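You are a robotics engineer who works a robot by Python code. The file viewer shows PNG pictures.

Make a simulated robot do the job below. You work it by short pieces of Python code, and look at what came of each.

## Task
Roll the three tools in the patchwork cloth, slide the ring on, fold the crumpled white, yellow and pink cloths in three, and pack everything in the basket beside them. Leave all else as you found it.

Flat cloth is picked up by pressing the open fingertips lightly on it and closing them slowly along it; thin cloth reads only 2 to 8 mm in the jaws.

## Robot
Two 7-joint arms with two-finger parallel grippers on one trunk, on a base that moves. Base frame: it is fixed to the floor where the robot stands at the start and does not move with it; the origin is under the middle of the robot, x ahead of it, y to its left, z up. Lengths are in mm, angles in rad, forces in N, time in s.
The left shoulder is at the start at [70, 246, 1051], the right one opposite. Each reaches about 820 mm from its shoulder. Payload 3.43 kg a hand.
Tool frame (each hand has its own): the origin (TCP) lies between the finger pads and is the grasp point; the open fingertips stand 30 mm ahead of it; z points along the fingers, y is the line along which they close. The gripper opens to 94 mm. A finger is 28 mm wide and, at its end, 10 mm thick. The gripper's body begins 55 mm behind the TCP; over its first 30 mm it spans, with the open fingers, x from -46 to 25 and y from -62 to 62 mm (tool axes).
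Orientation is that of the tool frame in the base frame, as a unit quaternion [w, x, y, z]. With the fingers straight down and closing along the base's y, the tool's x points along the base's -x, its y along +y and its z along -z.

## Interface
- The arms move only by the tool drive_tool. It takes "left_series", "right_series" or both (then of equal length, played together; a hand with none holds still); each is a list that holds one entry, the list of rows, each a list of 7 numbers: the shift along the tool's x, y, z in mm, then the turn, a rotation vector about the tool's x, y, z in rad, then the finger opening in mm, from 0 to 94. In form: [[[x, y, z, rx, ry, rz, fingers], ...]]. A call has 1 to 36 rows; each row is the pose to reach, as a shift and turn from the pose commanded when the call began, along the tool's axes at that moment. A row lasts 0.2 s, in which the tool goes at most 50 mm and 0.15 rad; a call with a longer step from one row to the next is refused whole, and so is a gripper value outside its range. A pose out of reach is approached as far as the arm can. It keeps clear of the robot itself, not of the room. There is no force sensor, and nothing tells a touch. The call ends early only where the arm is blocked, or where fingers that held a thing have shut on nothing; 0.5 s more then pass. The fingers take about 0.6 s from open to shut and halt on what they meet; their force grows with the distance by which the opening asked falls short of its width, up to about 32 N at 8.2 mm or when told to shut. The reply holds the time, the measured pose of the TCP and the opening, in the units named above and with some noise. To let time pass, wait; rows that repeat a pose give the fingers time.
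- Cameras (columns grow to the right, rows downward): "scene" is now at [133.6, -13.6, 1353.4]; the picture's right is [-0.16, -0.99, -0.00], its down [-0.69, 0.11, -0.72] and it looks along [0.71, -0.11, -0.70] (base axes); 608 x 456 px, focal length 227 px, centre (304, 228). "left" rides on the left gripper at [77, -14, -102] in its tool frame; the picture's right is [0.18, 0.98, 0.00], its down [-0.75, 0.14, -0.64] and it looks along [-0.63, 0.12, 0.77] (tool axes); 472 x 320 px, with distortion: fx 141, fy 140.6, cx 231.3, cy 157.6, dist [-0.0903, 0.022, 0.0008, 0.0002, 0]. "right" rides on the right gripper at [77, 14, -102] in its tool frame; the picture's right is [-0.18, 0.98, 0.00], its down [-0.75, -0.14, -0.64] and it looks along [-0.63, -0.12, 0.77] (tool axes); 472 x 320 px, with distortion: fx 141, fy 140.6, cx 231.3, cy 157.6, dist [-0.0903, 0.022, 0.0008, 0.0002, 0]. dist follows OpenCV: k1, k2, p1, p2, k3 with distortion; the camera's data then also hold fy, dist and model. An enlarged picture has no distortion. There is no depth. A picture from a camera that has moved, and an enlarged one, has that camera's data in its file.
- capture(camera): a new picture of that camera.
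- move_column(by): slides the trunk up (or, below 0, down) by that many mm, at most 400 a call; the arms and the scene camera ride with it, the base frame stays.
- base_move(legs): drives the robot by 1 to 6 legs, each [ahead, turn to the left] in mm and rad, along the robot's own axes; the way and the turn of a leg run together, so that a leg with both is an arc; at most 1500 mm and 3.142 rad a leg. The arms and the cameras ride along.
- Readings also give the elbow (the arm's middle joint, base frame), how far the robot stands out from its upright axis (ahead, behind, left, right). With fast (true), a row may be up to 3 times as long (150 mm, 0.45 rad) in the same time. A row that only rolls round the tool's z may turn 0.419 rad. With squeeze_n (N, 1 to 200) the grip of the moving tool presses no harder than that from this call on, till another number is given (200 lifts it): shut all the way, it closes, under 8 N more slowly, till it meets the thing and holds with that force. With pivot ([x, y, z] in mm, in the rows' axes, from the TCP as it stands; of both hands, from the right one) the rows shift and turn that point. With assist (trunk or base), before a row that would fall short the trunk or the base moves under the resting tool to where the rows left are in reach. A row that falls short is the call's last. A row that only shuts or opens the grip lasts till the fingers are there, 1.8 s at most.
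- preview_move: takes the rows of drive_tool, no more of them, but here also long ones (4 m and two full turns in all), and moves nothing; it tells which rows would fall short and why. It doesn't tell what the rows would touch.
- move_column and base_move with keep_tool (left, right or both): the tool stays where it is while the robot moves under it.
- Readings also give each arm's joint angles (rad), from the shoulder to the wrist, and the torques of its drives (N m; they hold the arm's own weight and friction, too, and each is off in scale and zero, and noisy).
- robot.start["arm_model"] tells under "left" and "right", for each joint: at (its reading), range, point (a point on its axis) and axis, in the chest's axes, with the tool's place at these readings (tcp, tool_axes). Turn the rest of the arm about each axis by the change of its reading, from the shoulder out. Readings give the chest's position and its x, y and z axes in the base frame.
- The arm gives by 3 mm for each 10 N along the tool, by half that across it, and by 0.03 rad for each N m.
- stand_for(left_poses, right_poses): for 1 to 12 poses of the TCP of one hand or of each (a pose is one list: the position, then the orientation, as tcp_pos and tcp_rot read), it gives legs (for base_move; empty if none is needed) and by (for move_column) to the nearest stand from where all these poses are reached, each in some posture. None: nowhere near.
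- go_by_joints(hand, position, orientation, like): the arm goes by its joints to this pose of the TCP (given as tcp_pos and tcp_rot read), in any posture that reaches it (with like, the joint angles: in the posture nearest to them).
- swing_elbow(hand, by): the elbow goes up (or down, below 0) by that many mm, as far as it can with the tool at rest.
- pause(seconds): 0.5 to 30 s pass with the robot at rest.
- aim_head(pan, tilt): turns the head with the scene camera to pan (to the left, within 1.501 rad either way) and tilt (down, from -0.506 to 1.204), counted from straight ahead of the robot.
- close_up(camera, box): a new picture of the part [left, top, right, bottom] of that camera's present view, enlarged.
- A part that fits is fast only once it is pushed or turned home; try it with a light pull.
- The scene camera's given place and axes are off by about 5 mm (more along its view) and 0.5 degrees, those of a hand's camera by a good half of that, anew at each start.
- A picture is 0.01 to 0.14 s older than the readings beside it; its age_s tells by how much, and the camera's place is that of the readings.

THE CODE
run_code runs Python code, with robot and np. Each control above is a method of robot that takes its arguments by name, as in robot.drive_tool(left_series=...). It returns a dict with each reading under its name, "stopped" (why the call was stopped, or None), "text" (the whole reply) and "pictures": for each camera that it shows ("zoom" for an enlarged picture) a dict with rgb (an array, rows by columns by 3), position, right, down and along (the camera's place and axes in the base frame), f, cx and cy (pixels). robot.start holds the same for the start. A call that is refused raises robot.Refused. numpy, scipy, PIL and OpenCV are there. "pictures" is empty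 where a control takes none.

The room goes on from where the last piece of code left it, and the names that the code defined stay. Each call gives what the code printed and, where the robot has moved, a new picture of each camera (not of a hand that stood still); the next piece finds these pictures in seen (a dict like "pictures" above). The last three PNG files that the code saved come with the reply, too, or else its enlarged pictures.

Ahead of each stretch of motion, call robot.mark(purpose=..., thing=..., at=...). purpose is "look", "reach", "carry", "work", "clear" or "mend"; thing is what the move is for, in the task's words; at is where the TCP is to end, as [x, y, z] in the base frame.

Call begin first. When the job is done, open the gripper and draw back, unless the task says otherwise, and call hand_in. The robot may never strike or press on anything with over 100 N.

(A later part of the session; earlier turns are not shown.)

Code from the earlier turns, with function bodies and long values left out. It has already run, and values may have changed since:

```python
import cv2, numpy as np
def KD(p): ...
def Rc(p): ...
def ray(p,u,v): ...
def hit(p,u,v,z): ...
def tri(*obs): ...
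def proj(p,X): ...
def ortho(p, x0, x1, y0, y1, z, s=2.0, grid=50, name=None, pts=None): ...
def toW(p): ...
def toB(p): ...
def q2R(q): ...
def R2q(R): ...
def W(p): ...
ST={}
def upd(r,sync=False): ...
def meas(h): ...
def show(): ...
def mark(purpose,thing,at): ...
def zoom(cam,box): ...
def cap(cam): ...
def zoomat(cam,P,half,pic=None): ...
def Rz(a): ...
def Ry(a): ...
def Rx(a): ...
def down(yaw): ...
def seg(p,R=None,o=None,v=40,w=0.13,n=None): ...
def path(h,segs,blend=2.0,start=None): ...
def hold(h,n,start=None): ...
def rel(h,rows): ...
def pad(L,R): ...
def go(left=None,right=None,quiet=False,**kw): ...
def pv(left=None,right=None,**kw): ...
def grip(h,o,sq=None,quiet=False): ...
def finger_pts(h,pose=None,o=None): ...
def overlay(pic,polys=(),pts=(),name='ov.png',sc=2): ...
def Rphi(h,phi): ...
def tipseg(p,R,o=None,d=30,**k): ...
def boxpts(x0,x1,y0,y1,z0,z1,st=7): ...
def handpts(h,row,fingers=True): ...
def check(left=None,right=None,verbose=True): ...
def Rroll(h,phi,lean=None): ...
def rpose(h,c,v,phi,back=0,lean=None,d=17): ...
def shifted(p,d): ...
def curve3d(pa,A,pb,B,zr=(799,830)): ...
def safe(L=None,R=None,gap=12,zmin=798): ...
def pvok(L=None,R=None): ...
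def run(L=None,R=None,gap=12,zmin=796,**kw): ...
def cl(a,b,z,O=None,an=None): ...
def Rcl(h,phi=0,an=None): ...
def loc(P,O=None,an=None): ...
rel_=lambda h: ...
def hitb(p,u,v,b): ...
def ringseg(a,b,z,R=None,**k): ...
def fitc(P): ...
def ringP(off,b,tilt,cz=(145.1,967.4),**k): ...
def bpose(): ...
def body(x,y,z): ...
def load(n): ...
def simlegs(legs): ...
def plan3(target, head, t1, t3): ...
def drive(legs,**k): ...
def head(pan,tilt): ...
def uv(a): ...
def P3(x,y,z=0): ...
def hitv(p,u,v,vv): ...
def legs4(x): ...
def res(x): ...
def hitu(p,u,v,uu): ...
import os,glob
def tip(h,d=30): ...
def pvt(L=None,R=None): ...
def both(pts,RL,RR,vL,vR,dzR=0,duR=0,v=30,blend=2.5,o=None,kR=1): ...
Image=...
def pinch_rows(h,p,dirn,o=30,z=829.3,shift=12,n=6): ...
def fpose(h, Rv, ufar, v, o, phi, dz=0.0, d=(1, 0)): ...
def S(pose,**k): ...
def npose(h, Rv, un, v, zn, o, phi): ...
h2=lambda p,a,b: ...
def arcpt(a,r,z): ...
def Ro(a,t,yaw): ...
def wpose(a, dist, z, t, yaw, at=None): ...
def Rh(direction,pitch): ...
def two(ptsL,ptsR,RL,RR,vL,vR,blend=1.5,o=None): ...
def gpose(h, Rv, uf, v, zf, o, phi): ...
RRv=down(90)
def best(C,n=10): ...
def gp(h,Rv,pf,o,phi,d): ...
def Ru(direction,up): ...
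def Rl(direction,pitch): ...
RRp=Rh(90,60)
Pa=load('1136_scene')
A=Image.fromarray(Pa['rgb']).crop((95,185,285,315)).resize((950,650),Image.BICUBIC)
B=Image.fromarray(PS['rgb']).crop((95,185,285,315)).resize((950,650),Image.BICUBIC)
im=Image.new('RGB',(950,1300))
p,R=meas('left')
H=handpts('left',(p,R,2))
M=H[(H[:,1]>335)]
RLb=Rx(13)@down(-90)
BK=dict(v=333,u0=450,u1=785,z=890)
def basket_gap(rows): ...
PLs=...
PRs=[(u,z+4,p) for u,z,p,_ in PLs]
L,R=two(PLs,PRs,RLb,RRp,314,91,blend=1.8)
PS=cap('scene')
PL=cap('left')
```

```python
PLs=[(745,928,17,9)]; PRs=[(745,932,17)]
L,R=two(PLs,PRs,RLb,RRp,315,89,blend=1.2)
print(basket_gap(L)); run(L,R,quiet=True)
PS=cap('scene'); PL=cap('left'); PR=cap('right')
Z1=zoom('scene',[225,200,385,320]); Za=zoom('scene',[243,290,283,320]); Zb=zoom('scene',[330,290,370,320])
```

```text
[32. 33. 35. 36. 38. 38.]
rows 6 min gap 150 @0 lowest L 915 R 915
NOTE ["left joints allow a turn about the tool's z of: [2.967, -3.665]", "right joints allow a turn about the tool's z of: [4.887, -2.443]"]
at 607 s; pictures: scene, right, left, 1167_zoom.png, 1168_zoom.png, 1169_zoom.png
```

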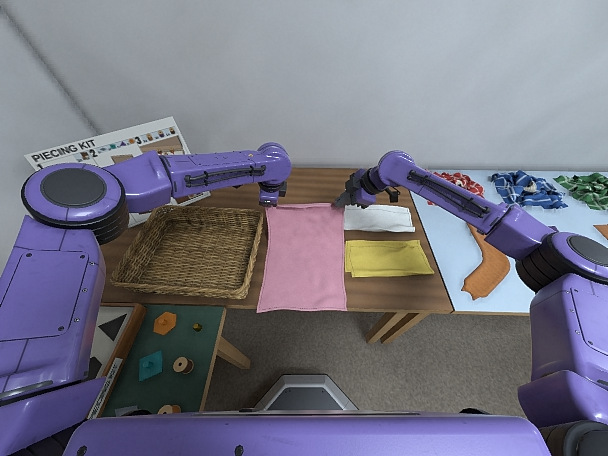

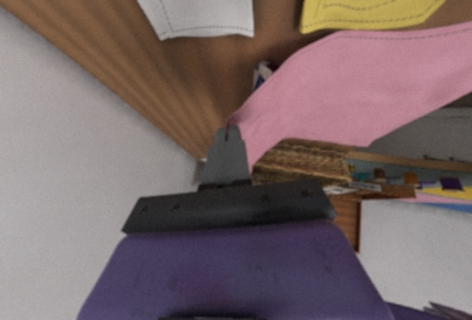

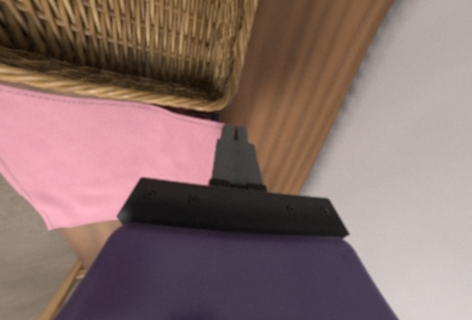

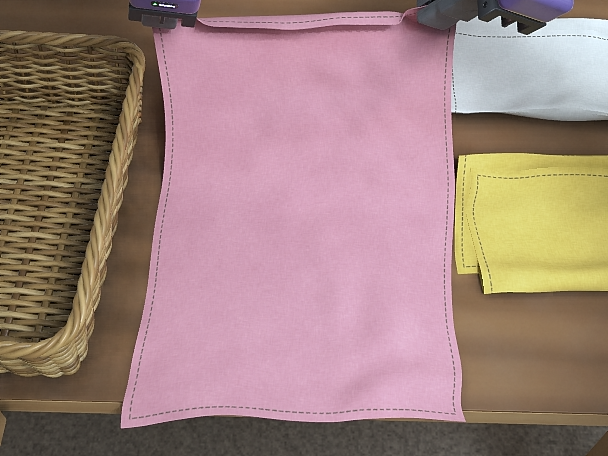

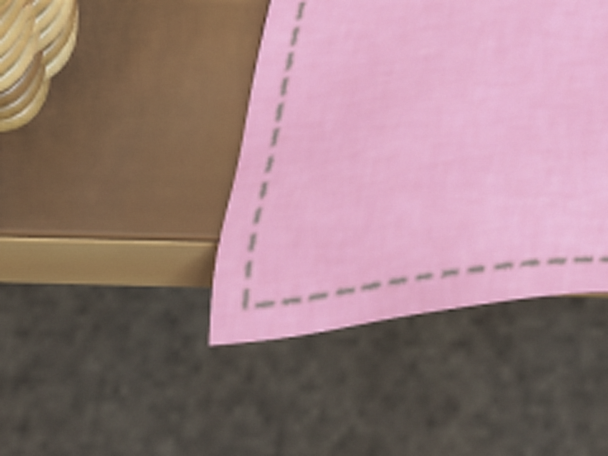

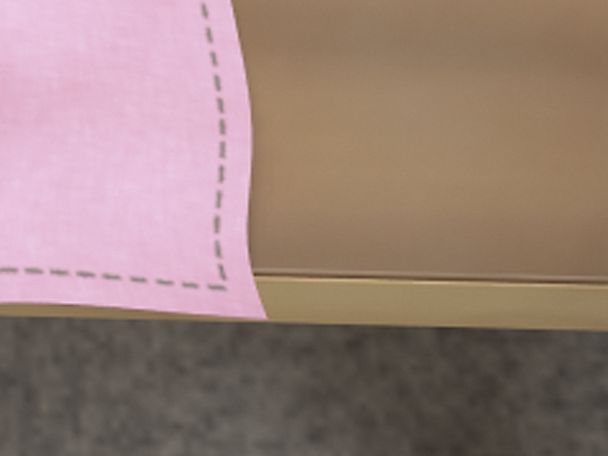

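```python
import inspect
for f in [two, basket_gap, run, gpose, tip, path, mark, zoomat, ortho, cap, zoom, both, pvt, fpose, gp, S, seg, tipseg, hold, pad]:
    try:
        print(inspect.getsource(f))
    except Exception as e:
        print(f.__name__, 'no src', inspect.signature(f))
show()
```

```text
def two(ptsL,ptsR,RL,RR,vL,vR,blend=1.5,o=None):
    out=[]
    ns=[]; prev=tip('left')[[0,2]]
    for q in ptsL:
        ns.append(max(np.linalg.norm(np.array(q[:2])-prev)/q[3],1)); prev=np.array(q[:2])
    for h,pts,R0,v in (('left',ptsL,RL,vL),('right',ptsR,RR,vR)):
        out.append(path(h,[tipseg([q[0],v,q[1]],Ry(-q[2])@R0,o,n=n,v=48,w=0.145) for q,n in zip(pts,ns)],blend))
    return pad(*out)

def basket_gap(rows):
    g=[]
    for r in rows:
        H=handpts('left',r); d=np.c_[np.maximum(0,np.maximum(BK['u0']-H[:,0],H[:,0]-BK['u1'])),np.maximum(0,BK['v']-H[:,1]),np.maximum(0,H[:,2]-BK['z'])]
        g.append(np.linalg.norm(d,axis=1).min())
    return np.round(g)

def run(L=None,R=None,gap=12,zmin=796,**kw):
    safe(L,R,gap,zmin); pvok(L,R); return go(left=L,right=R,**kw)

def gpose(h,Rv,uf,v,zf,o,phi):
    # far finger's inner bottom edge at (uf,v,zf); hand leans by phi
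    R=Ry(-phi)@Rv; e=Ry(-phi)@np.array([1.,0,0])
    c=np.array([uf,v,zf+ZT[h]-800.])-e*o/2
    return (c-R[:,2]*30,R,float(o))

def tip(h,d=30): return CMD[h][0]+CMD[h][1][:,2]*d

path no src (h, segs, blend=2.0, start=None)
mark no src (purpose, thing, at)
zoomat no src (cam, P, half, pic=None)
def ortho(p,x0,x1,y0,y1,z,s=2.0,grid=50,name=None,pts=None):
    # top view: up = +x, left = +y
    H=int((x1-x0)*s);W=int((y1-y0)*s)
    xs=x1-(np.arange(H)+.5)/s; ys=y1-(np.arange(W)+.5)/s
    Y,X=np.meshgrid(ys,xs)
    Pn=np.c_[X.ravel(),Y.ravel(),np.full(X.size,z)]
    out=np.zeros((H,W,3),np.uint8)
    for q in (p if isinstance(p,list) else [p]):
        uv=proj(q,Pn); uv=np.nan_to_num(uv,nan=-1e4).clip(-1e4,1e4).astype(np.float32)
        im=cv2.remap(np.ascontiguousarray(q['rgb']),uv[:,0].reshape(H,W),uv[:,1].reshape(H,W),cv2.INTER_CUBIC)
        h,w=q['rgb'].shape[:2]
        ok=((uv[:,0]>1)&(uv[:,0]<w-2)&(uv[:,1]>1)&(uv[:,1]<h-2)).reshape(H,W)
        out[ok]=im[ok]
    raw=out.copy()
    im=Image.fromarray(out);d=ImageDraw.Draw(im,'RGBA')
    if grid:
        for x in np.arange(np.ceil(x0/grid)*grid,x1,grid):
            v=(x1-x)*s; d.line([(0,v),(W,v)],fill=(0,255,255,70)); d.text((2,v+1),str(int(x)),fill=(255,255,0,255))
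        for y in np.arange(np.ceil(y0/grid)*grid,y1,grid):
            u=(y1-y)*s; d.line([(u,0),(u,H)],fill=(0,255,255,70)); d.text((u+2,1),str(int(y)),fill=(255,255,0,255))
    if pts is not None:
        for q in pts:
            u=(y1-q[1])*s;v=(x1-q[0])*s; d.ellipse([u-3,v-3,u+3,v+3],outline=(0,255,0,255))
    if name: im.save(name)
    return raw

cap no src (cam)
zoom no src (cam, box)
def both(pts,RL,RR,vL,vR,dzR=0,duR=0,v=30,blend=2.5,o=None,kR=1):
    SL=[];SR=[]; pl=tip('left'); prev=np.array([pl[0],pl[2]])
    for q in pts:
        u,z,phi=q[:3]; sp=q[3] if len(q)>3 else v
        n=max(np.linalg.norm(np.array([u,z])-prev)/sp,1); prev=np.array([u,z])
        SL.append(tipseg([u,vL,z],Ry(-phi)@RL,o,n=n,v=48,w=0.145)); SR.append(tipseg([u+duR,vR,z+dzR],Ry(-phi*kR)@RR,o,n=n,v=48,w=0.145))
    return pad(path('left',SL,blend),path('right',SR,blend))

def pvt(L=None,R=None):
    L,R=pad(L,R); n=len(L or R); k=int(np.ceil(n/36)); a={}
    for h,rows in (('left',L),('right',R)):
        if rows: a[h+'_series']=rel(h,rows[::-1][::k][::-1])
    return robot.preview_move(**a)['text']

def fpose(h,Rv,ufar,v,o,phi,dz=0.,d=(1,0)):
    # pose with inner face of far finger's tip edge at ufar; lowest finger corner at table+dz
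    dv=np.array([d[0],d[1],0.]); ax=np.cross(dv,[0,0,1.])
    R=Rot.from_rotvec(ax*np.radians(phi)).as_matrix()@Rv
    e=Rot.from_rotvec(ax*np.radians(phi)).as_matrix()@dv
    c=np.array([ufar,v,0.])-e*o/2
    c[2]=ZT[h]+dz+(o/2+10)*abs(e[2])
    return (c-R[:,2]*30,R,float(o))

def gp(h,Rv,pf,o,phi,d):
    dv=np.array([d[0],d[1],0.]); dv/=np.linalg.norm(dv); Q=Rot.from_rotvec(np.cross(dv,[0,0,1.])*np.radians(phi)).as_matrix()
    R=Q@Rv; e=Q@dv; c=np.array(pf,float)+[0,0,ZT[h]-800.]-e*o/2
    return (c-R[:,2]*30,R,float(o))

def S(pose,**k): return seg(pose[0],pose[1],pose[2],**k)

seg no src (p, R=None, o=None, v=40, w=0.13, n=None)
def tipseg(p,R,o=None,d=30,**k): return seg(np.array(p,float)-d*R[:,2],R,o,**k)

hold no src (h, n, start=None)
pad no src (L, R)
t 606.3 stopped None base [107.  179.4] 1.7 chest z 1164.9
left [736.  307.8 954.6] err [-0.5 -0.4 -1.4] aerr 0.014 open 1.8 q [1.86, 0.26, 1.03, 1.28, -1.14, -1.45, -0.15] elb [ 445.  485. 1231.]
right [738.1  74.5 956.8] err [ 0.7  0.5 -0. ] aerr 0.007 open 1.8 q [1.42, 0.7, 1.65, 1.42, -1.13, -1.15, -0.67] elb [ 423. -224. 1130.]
at 607 s; pictures: none, as the robot has not moved
```

```python
ps=cap('scene'); pl=cap('left'); pr=cap('right')
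Image.fromarray(ps['rgb']).resize((1216,912),Image.LANCZOS).save('s.png')
Image.fromarray(np.vstack([pl['rgb'],pr['rgb']])).resize((944,1280),Image.LANCZOS).save('h.png')
z=zoomat('scene',[600,200,800],70)
print(BK, tip('left'),tip('right'))
Image.fromarray(z['rgb']).save('z.png')
```

```text
{'v': 333, 'u0': 450, 'u1': 785, 'z': 890} [745. 315. 928.] [745.  89. 932.]
at 607 s; pictures: s.png, h.png, z.png
```

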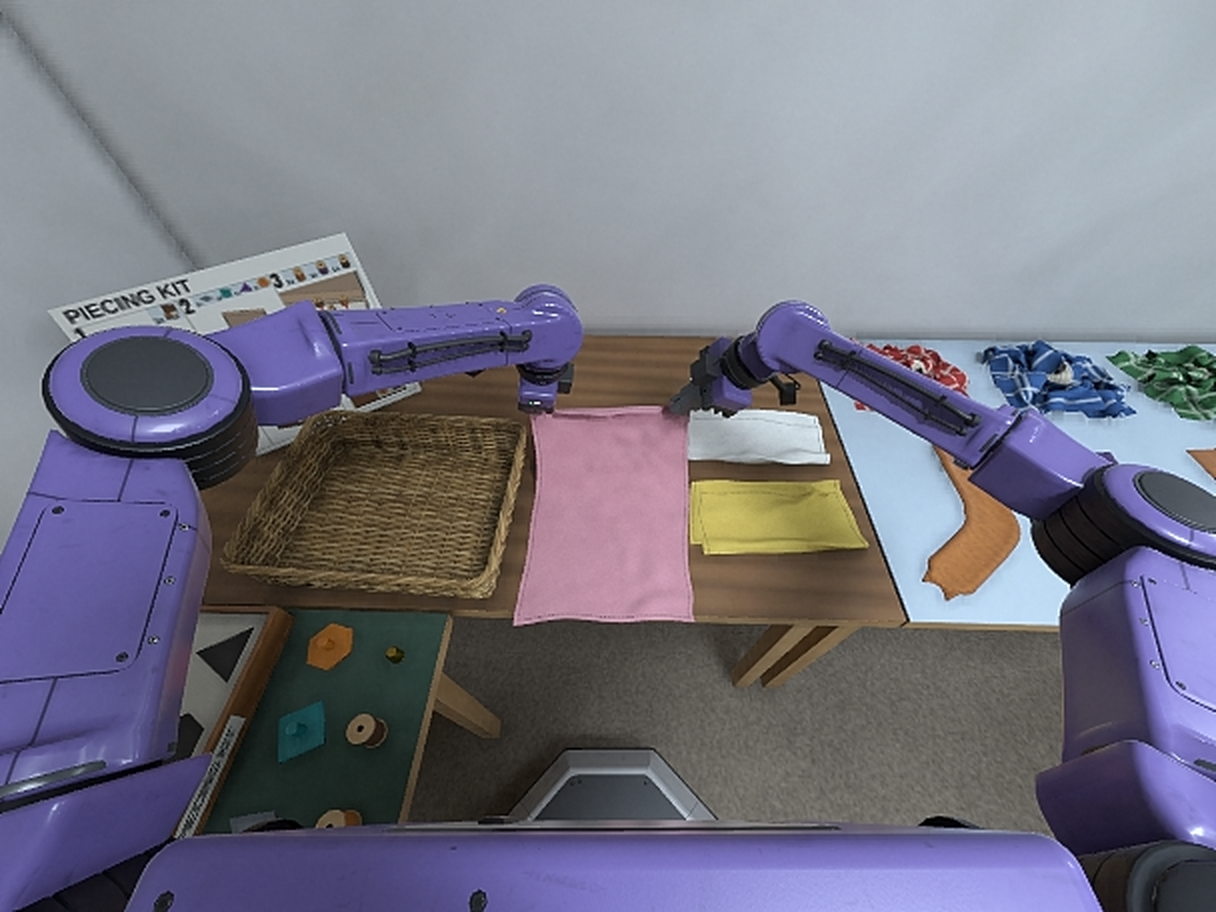

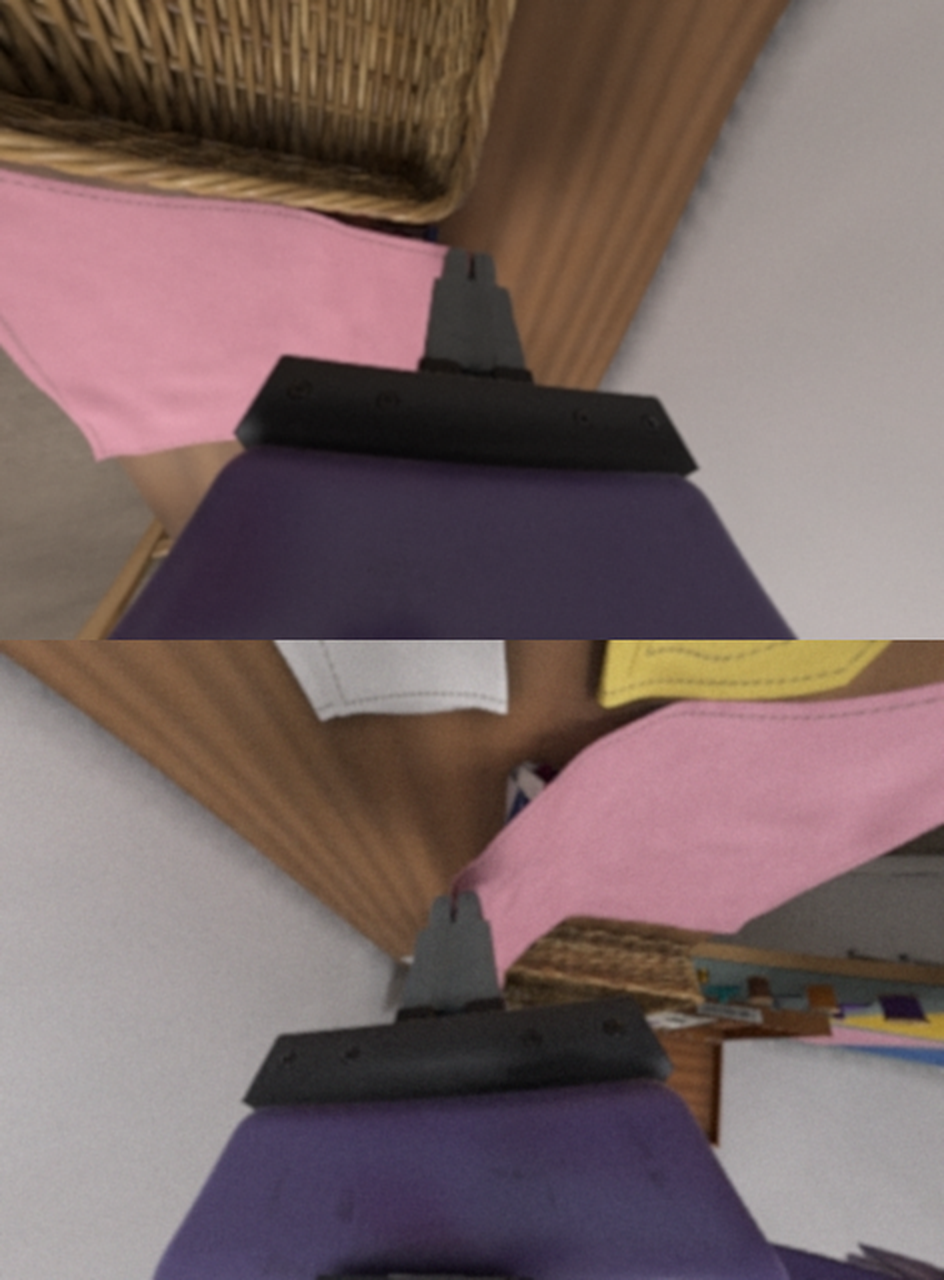

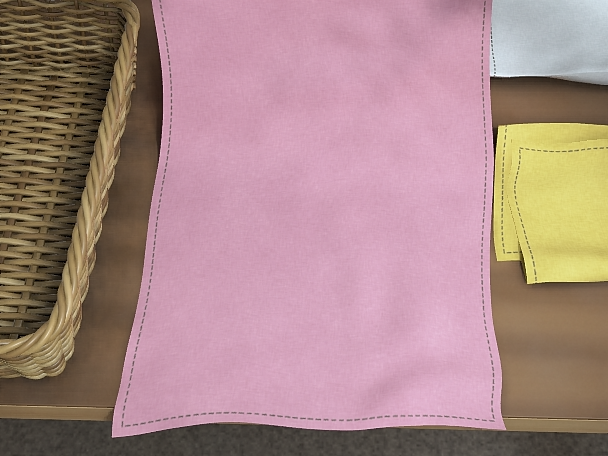

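```python
PLs=[(730,923,18,16),(703,908,22,20),(652,862,27,24),(598,819,30,20)]
PRs=[(730,927,18),(703,911,22),(652,865,27),(598,821,30)]
L,R=two(PLs,PRs,RLb,RRp,315,89)
print(len(L),basket_gap(L)); print(pvt(L,R))
for h,rows in (('left',L),('right',R)):
    H=handpts(h,rows[-1]); F=finger_pts(rows[-1]) if False else None
    print(h,H.min(0).round(),H.max(0).round())
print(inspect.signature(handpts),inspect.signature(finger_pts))
```

```text
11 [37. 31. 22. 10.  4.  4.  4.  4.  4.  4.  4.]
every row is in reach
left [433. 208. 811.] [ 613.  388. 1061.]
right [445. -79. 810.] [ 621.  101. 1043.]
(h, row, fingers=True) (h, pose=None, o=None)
at 607 s; pictures: scene
```

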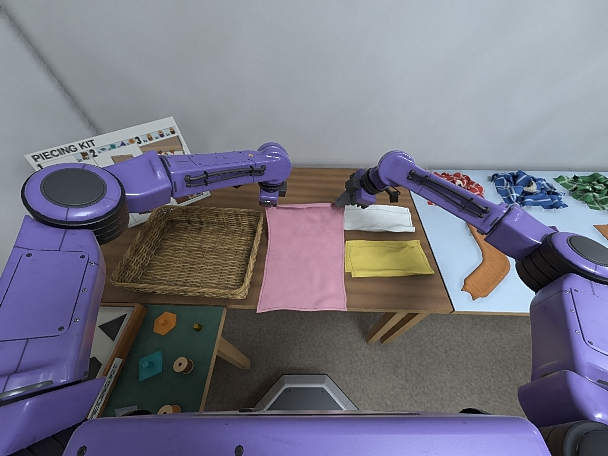

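```python
def bgap2(rows,zlo=860):
    out=[]
    for r in rows:
        H=handpts('left',r); H=H[H[:,2]>zlo]
        d=np.c_[np.maximum(0,np.maximum(BK['u0']-H[:,0],H[:,0]-BK['u1'])),np.maximum(0,BK['v']-H[:,1]),np.maximum(0,H[:,2]-BK['z'])]
        n=np.linalg.norm(d,axis=1); i=n.argmin(); out.append((round(n[i]),H[i].round().tolist()))
    return out
for g in bgap2(L): print(g)
print(bgap2(L[-1:],0))
zb=zoomat('scene',[600,370,850],60)
_=ortho(zb,430,800,280,460,887,s=2.5,grid=20,name='o1.png')
_=ortho(zb,430,800,280,460,800,s=2.5,grid=20,name='o2.png')
Image.fromarray(np.hstack([np.array(Image.open('o1.png')),np.array(Image.open('o2.png'))])).save('o.png')
import os; os.remove('o1.png'); os.remove('o2.png')
```

```text
(37, [730.0, 324.0, 925.0])
(31, [716.0, 329.0, 921.0])
(22, [700.0, 329.0, 911.0])
(10, [683.0, 329.0, 899.0])
(4, [676.0, 329.0, 887.0])
(4, [660.0, 329.0, 873.0])
(4, [649.0, 329.0, 862.0])
(6, [634.0, 327.0, 860.0])
(6, [621.0, 327.0, 860.0])
(9, [601.0, 324.0, 861.0])
(11, [592.0, 322.0, 863.0])
[(4, [596.0, 329.0, 822.0])]
at 607 s; pictures: o.png
```

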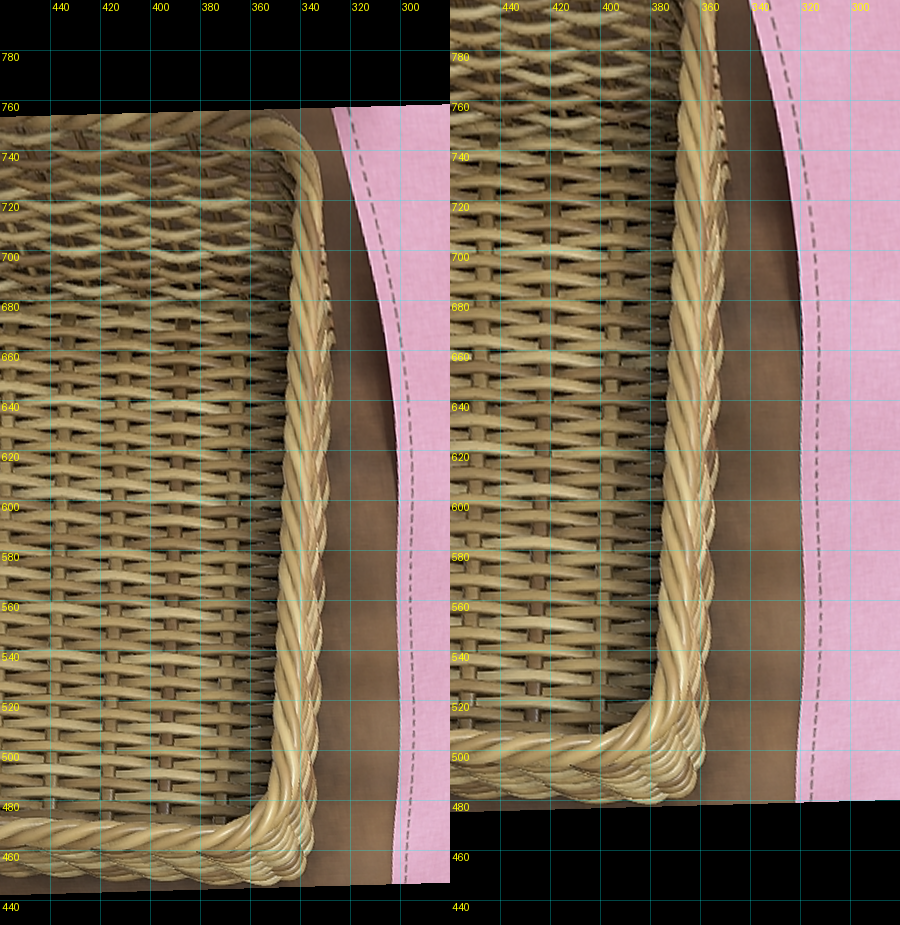

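```python
zb=zoomat('scene',[600,200,800],75)
_=ortho(zb,420,800,20,380,800,s=2.5,grid=20,name='o.png')
zt=zoomat('scene',[745,200,925],60)
_=ortho(zt,660,800,40,360,928,s=3,grid=20,name='o2.png',pts=[tip('left'),tip('right')])
```

```text
at 607 s; pictures: o.png, o2.png
```

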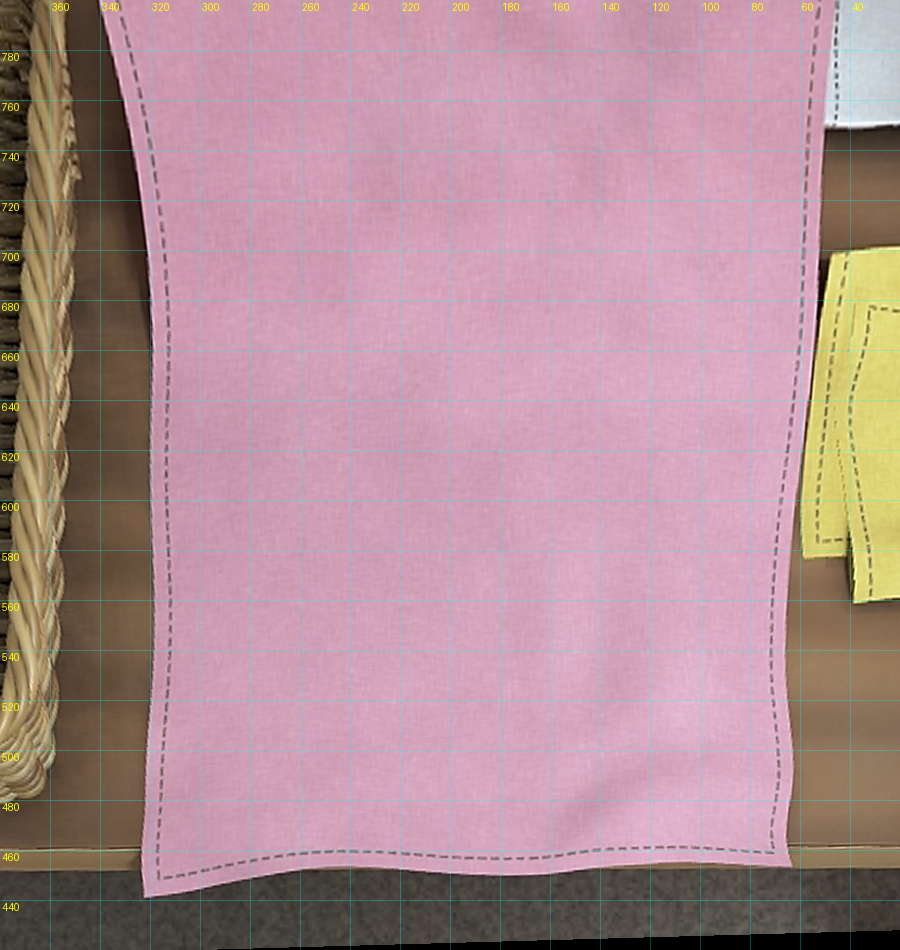

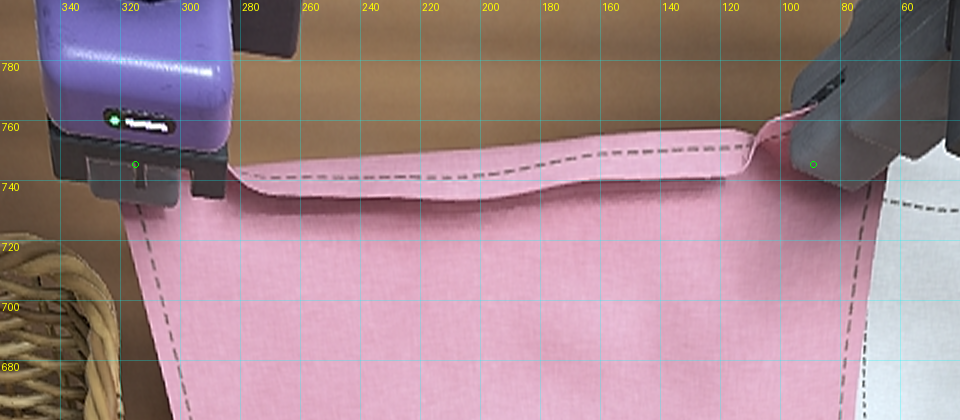

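```python
PLs=[(730,923,18,16),(703,908,22,20),(652,866,27,24),(596,832,30,20),(600,819,30,8)]
PRs=[(730,927,18),(703,911,22),(652,869,27),(596,835,30),(600,821,30)]
L,R=two(PLs,PRs,RLb,RRp,309,83,blend=1.2)
print(len(L),basket_gap(L))
assert basket_gap(L).min()>=8
mark('work','pink cloth: first fold',L[-1][0])
r=run(L,R)
z=zoomat('scene',[620,200,810],70)
_=ortho(z,420,800,20,380,805,s=2.5,grid=20,name='o.png')
```

```text
12 [37. 31. 22. 12. 10. 10. 10. 10. 10. 10. 10. 10.]
rows 12 min gap 152 @0 lowest L 811 R 810
NOTE ["left joints allow a turn about the tool's z of: [3.84, -2.443]", "right joints allow a turn about the tool's z of: [3.491, -3.84]"]
t 609.7 stopped None base [107.  179.4] 1.7 chest z 1165.3
left [586.5 302.3 841.9] err [ 1.2  0.  -2.4] aerr 0.009 open 1.8 q [1.86, 0.32, 0.78, 1.96, -1.78, -1.33, 0.7] elb [ 442.  504. 1226.]
right [588.   68.6 844.8] err [1.  0.6 1.3] aerr 0.006 open 1.8 q [1.1, 1.06, 1.53, 2.07, -2.1, -0.7, -0.25] elb [ 337. -300. 1088.]
at 610 s; pictures: scene, right, left, o.png
```

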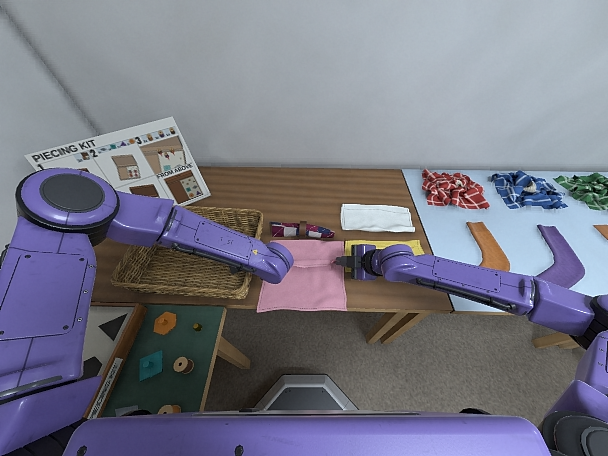

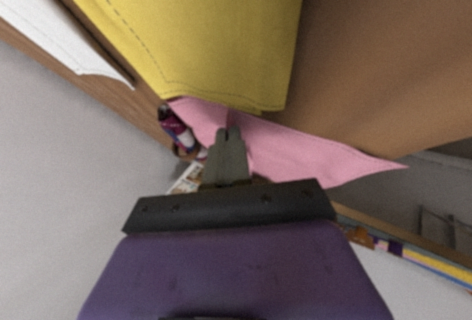

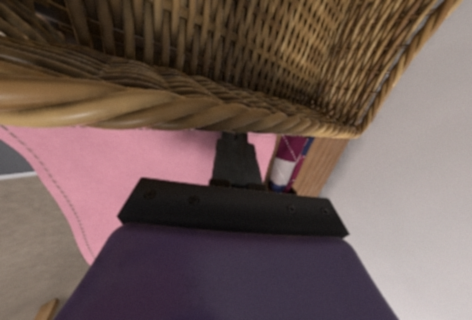

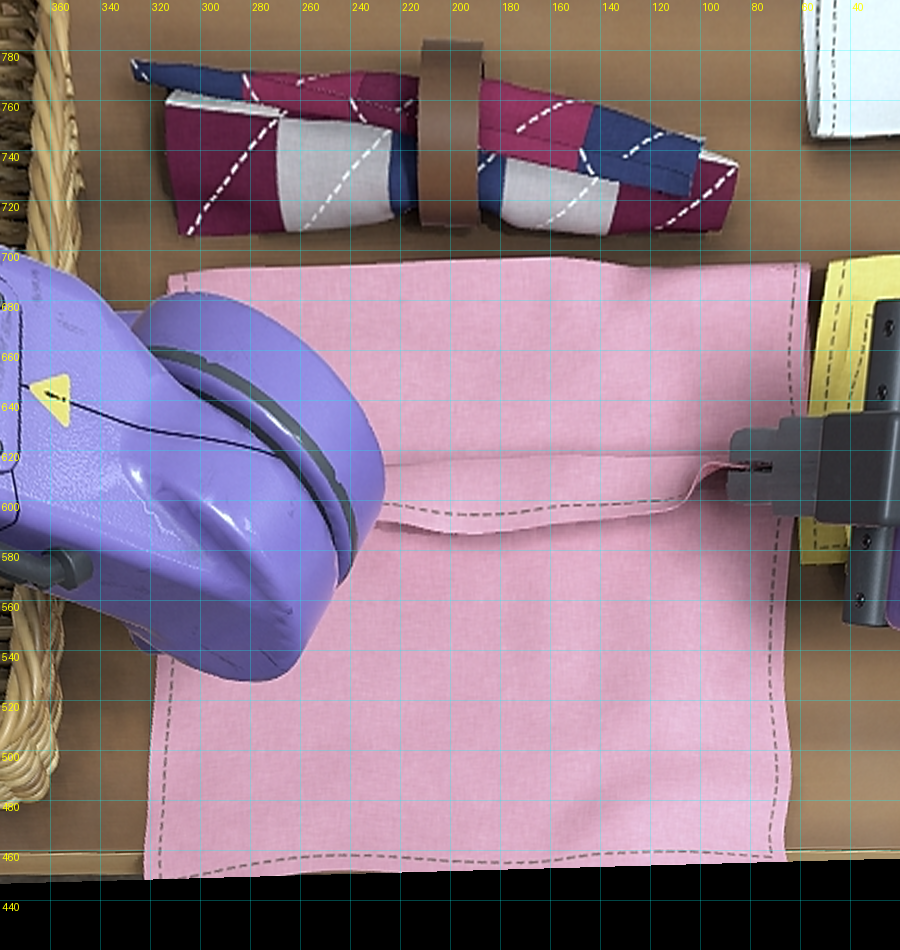

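```python
z1=zoomat('scene',[620,150,810],30)
z2=zoom('right',[150,60,330,200])
z3=zoom('left',[140,90,320,220])
Image.fromarray(z1['rgb']).resize((1216,912),Image.LANCZOS).save('a.png')
Image.fromarray(z2['rgb']).resize((z2['rgb'].shape[1]*2,z2['rgb'].shape[0]*2),Image.LANCZOS).save('b.png')
Image.fromarray(z3['rgb']).resize((z3['rgb'].shape[1]*2,z3['rgb'].shape[0]*2),Image.LANCZOS).save('c.png')
```

```text
at 610 s; pictures: a.png, b.png, c.png
```

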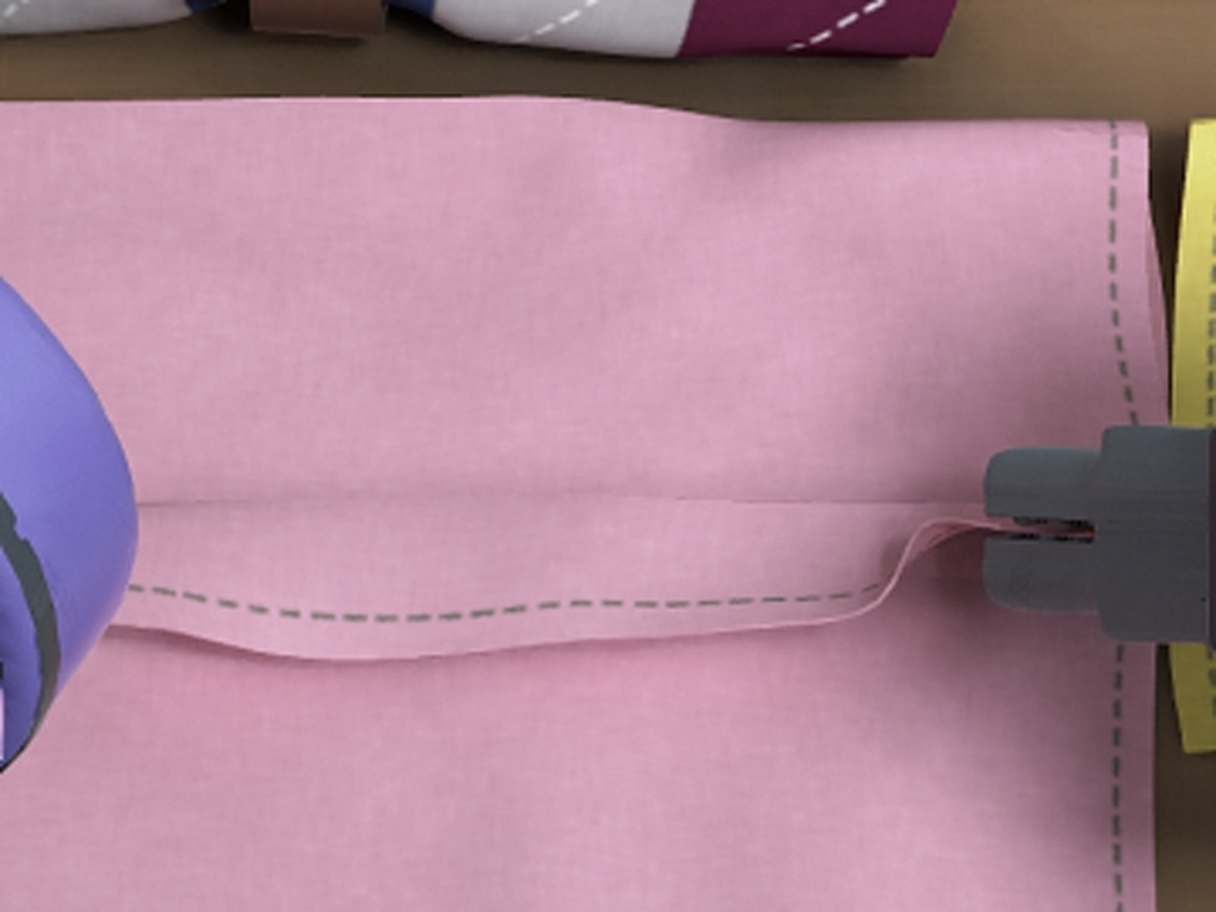

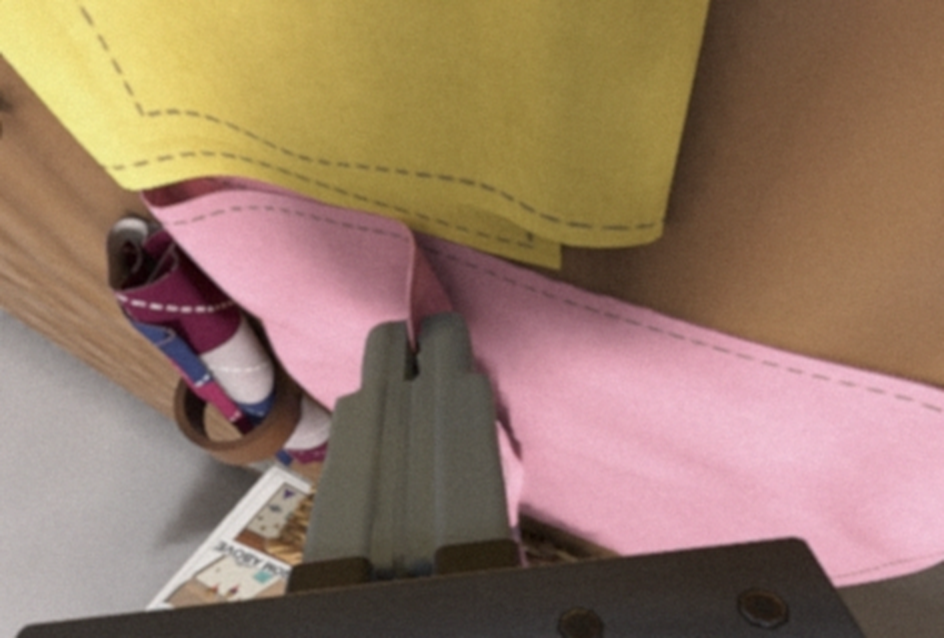

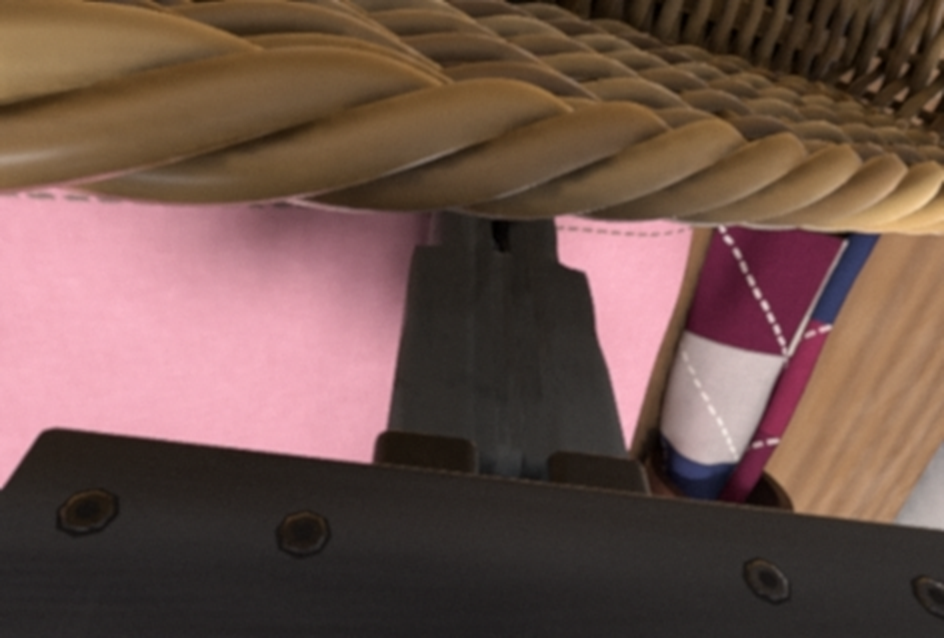

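```python
RL7=Rx(7)@down(-90)
def rimgap(rows):
    # refined rim model: outer right rim line and height
    g=[]
    for r in rows:
        H=handpts('left',r); vr=340-(np.clip(H[:,0],470,730)-500)*0.042
        d=np.c_[np.maximum(0,np.maximum(452-H[:,0],H[:,0]-760)),np.maximum(0,vr-H[:,1]),np.maximum(0,H[:,2]-890)]
        g.append(np.linalg.norm(d,axis=1).min())
    return np.round(g)
def relpath(h,R0,v,z,Rv,vv,uf):
    return path(h,[tipseg([592,v,z],Ry(-30)@R0,14,n=2),tipseg([566,v,z+2],Ry(-30)@R0,14,n=2.5),tipseg([548,v,z+22],Ry(-30)@R0,24,n=1.5),
                   S(gpose(h,Rv,uf,vv,835,50,30),n=4)],blend=1.2)
L=relpath('left',RLb,309,820,RL7,302,480); R=relpath('right',RRp,83,822,RRv,83,492)
L,R=pad(L,R)
print(len(L),rimgap(L)); print(pvt(L,R))
def pinch(h,Rv,v,uf0,uf,dz=0,start=None,zp=800.8):
    return path(h,[S(gpose(h,Rv,uf0,v,zp+dz+5,50,30),n=2),S(gpose(h,Rv,uf0,v,zp+dz,50,30),n=2),S(gpose(h,Rv,uf,v,zp+dz,50,30),n=2),S(gpose(h,Rv,uf,v,802.5+dz,31,30),n=3),S(gpose(h,Rv,uf,v,803+dz,27,2),n=5),S(gpose(h,Rv,uf-4,v,805+dz,0,-2),n=5)],blend=0.01,start=start)
L2=pinch('left',RL7,302,480,478,1.5,start=L[-1]); R2=pinch('right',RRv,83,492,482,0,start=R[-1])
print(len(L2),rimgap(L2)); print(pvt(L+L2,R+R2))
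```

```text
12 [13. 13. 13. 13. 14. 14. 15. 17. 19. 21. 24. 25.]
every row is in reach
19 [25. 25. 25. 25. 25. 25. 25. 25. 25. 25. 25. 25. 24. 23. 23. 22. 22. 22. 22.]
every row is in reach
at 610 s; pictures: scene
```

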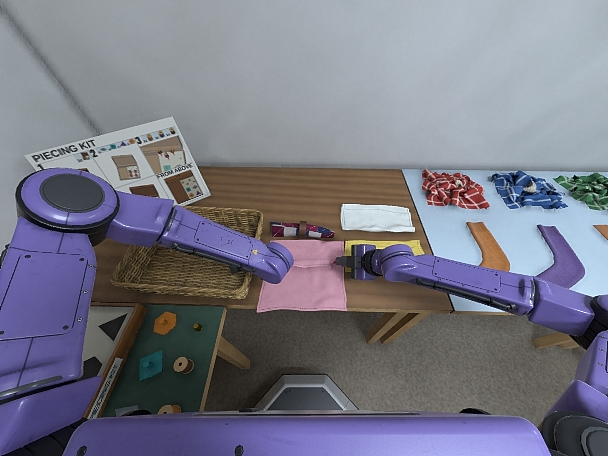

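```python
RL5=Rx(4)@down(-90)
L=relpath('left',RLb,309,820,RL5,303,480); R=relpath('right',RRp,83,822,RRv,83,492)
L,R=pad(L,R); print(rimgap(L))
mark('reach','pink cloth: near corners',L[-1][0])
r=run(L,R)
z=zoomat('scene',[580,200,805],75)
_=ortho(z,400,760,20,380,803,s=2.5,grid=20,name='o.png')
```

```text
[13. 13. 13. 13. 14. 14. 15. 17. 19. 21. 22. 23.]
rows 12 min gap 92 @11 lowest L 804 R 804
NOTE ["left joints allow a turn about the tool's z of: [3.142, -2.094]", "right joints allow a turn about the tool's z of: [3.316, -4.538]"]
t 613.0 stopped None base [107.  179.4] 1.7 chest z 1165.9
left [444.8 301.7 844.1] err [ 1.4  0.8 -4.3] aerr 0.015 open 50.2 q [1.87, 0.41, 0.72, 2.43, -2.03, -1.47, 1.12] elb [ 433.  530. 1226.]
right [455.9  83.1 847.8] err [0.5 0.1 0. ] aerr 0.004 open 50.9 q [0.99, 0.81, 1.47, 2.42, -2.12, -1.93, 0.72] elb [ 370. -252. 1043.]
at 613 s; pictures: scene, right, left, o.png
```

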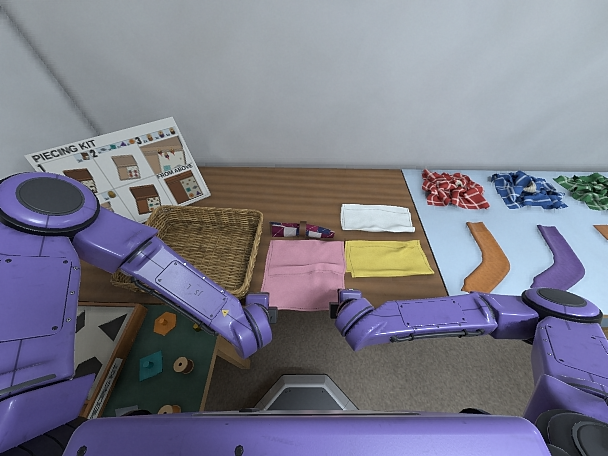

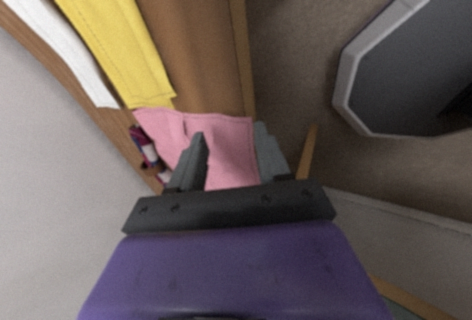

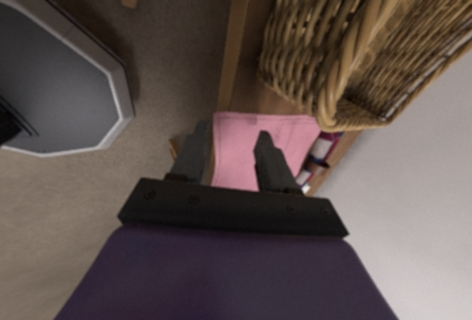

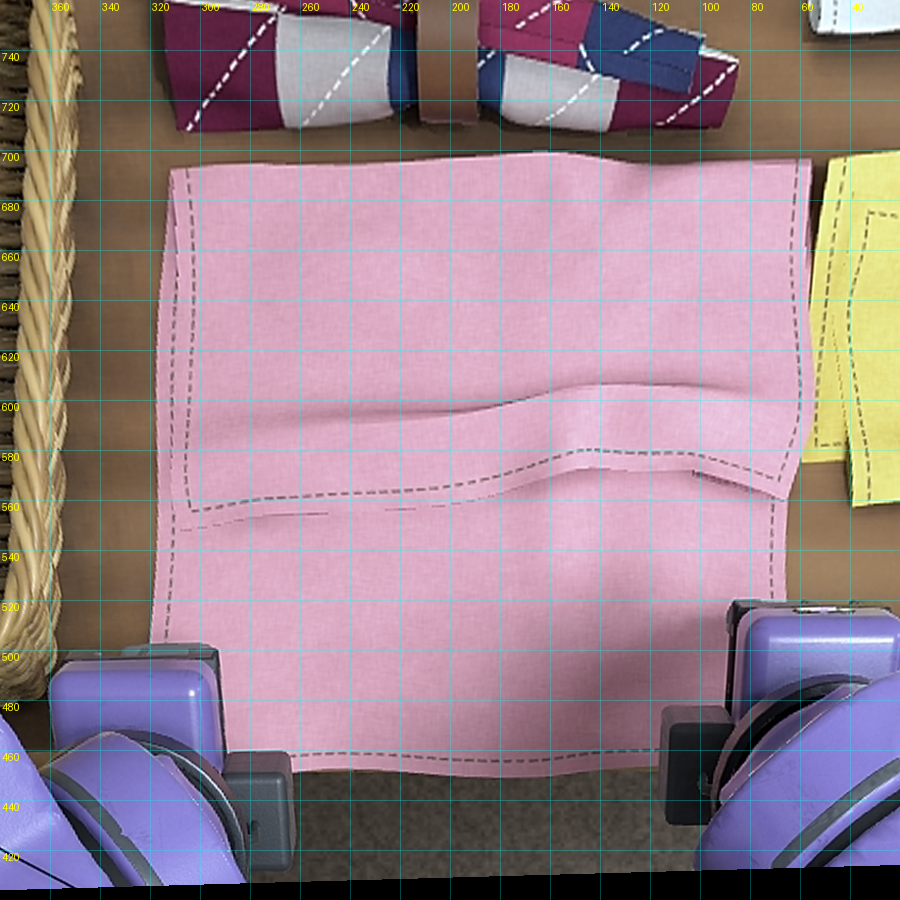

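```python
zl=zoomat('left',[460,305,800],45); zr=zoomat('right',[465,80,800],45)
_=ortho(zl,410,520,240,350,801,s=5,grid=10,name='a.png',pts=None)
_=ortho(zr,410,520,30,140,801,s=5,grid=10,name='b.png')
Image.fromarray(np.hstack([np.array(Image.open('a.png')),np.array(Image.open('b.png'))])).save('o.png'); os.remove('a.png'); os.remove('b.png')
am=robot.start['arm_model']['left']
print([ (np.round(j['range'],2).tolist()) for j in (am['joints'] if isinstance(am,dict) and 'joints' in am else [])] or am.keys())
show()
```

```text
dict_keys(['at', 'range', 'point', 'axis', 'slides', 'tcp', 'tool_axes'])
t 613.0 stopped None base [107.  179.4] 1.7 chest z 1165.9
left [444.8 301.7 844.1] err [ 1.4  0.8 -4.3] aerr 0.015 open 50.2 q [1.87, 0.41, 0.72, 2.43, -2.03, -1.47, 1.12] elb [ 433.  530. 1226.]
right [455.9  83.1 847.8] err [0.5 0.1 0. ] aerr 0.004 open 50.9 q [0.99, 0.81, 1.47, 2.42, -2.12, -1.93, 0.72] elb [ 370. -252. 1043.]
at 613 s; pictures: o.png
```

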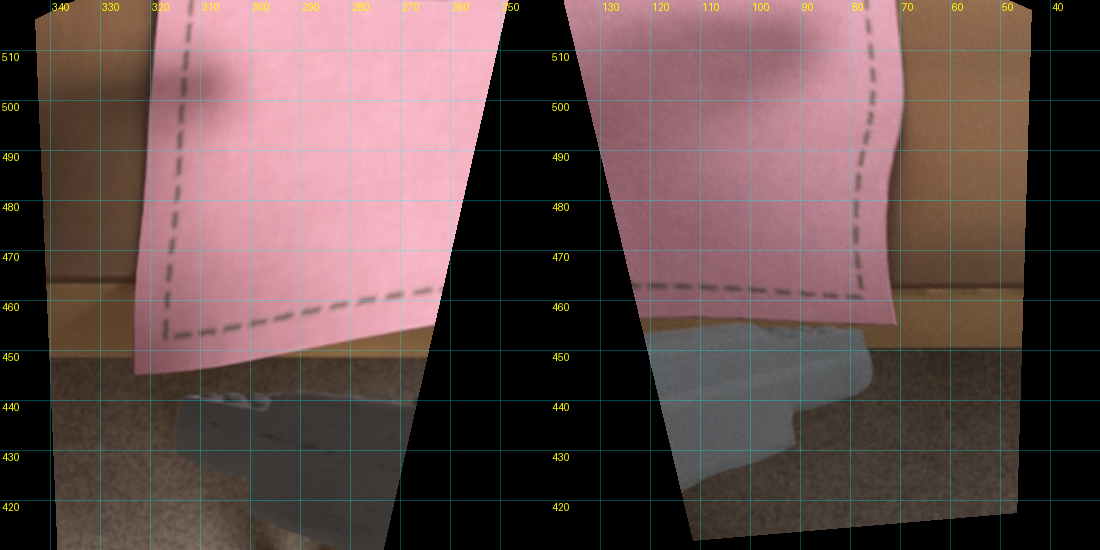

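```python
print(np.round(am['range'],2).tolist())
def pinch(h,Rv,v,uf0,uf,dz=0,start=None,zp=800.8):
    return path(h,[S(gpose(h,Rv,uf0,v,zp+dz+6,50,30),n=2),S(gpose(h,Rv,uf0,v,zp+dz,50,30),n=2),S(gpose(h,Rv,uf,v,zp+dz,50,30),n=3),S(gpose(h,Rv,uf,v,802.5+dz,31,30),n=3),S(gpose(h,Rv,uf,v,803+dz,27,2),n=5),S(gpose(h,Rv,uf-4,v,805+dz,0,-2),n=5)],blend=0.01,start=start)
L2=pinch('left',RL5,304,485,482,2.0); R2=pinch('right',RRv,86,494,483,0)
print(len(L2),rimgap(L2)); print(pvt(L2,R2))
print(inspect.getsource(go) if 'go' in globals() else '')
```

```text
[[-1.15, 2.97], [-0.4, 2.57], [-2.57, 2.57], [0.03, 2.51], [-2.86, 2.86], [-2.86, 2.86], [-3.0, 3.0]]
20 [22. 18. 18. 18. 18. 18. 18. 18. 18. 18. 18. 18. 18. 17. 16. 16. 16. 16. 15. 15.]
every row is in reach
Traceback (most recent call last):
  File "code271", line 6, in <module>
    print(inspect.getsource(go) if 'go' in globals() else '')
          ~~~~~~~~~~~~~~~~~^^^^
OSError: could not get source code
at 613 s; pictures: scene
```

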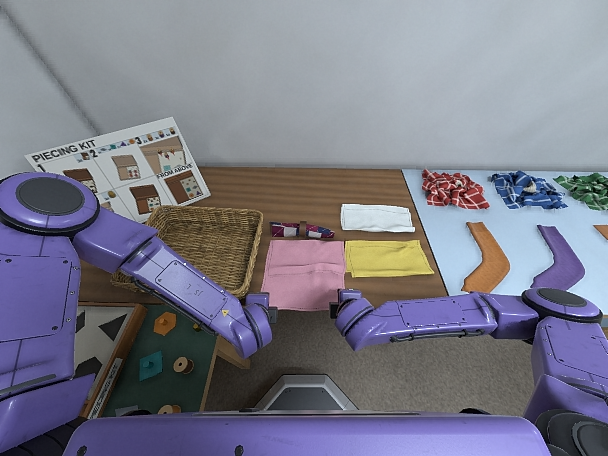

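```python
mark('reach','pink cloth: near corners',L2[6][0])
r=run(L2[:7],R2[:7],zmin=765,squeeze_n=25)
zl=zoomat('left',[460,305,800],45); zr=zoomat('right',[465,80,800],45)
a=ortho(zl,410,520,240,350,801,s=5,grid=10,name='a.png',pts=None)
b=ortho(zr,410,520,30,140,801,s=5,grid=10,name='b.png')
Image.fromarray(np.hstack([np.array(Image.open('a.png')),np.array(Image.open('b.png'))])).save('o.png'); os.remove('a.png'); os.remove('b.png')
```

```text
rows 7 min gap 90 @6 lowest L 772 R 770
NOTE ["left joints allow a turn about the tool's z of: [2.618, -3.316]", "right joints allow a turn about the tool's z of: [3.142, -4.712]"]
t 614.9 stopped None base [107.  179.4] 1.7 chest z 1164.7
left [448.1 301.9 814. ] err [ 2.7 -0.1 -2.2] aerr 0.025 open 50.9 q [1.79, 0.37, 0.67, 2.36, -2.12, -1.47, 1.16] elb [ 441.  520. 1203.]
right [447.   86.2 813.9] err [0.7 0.2 0.3] aerr 0.005 open 50.9 q [0.94, 0.79, 1.41, 2.36, -2.24, -1.88, 0.73] elb [ 365. -245. 1028.]
at 615 s; pictures: scene, right, left, o.png
```

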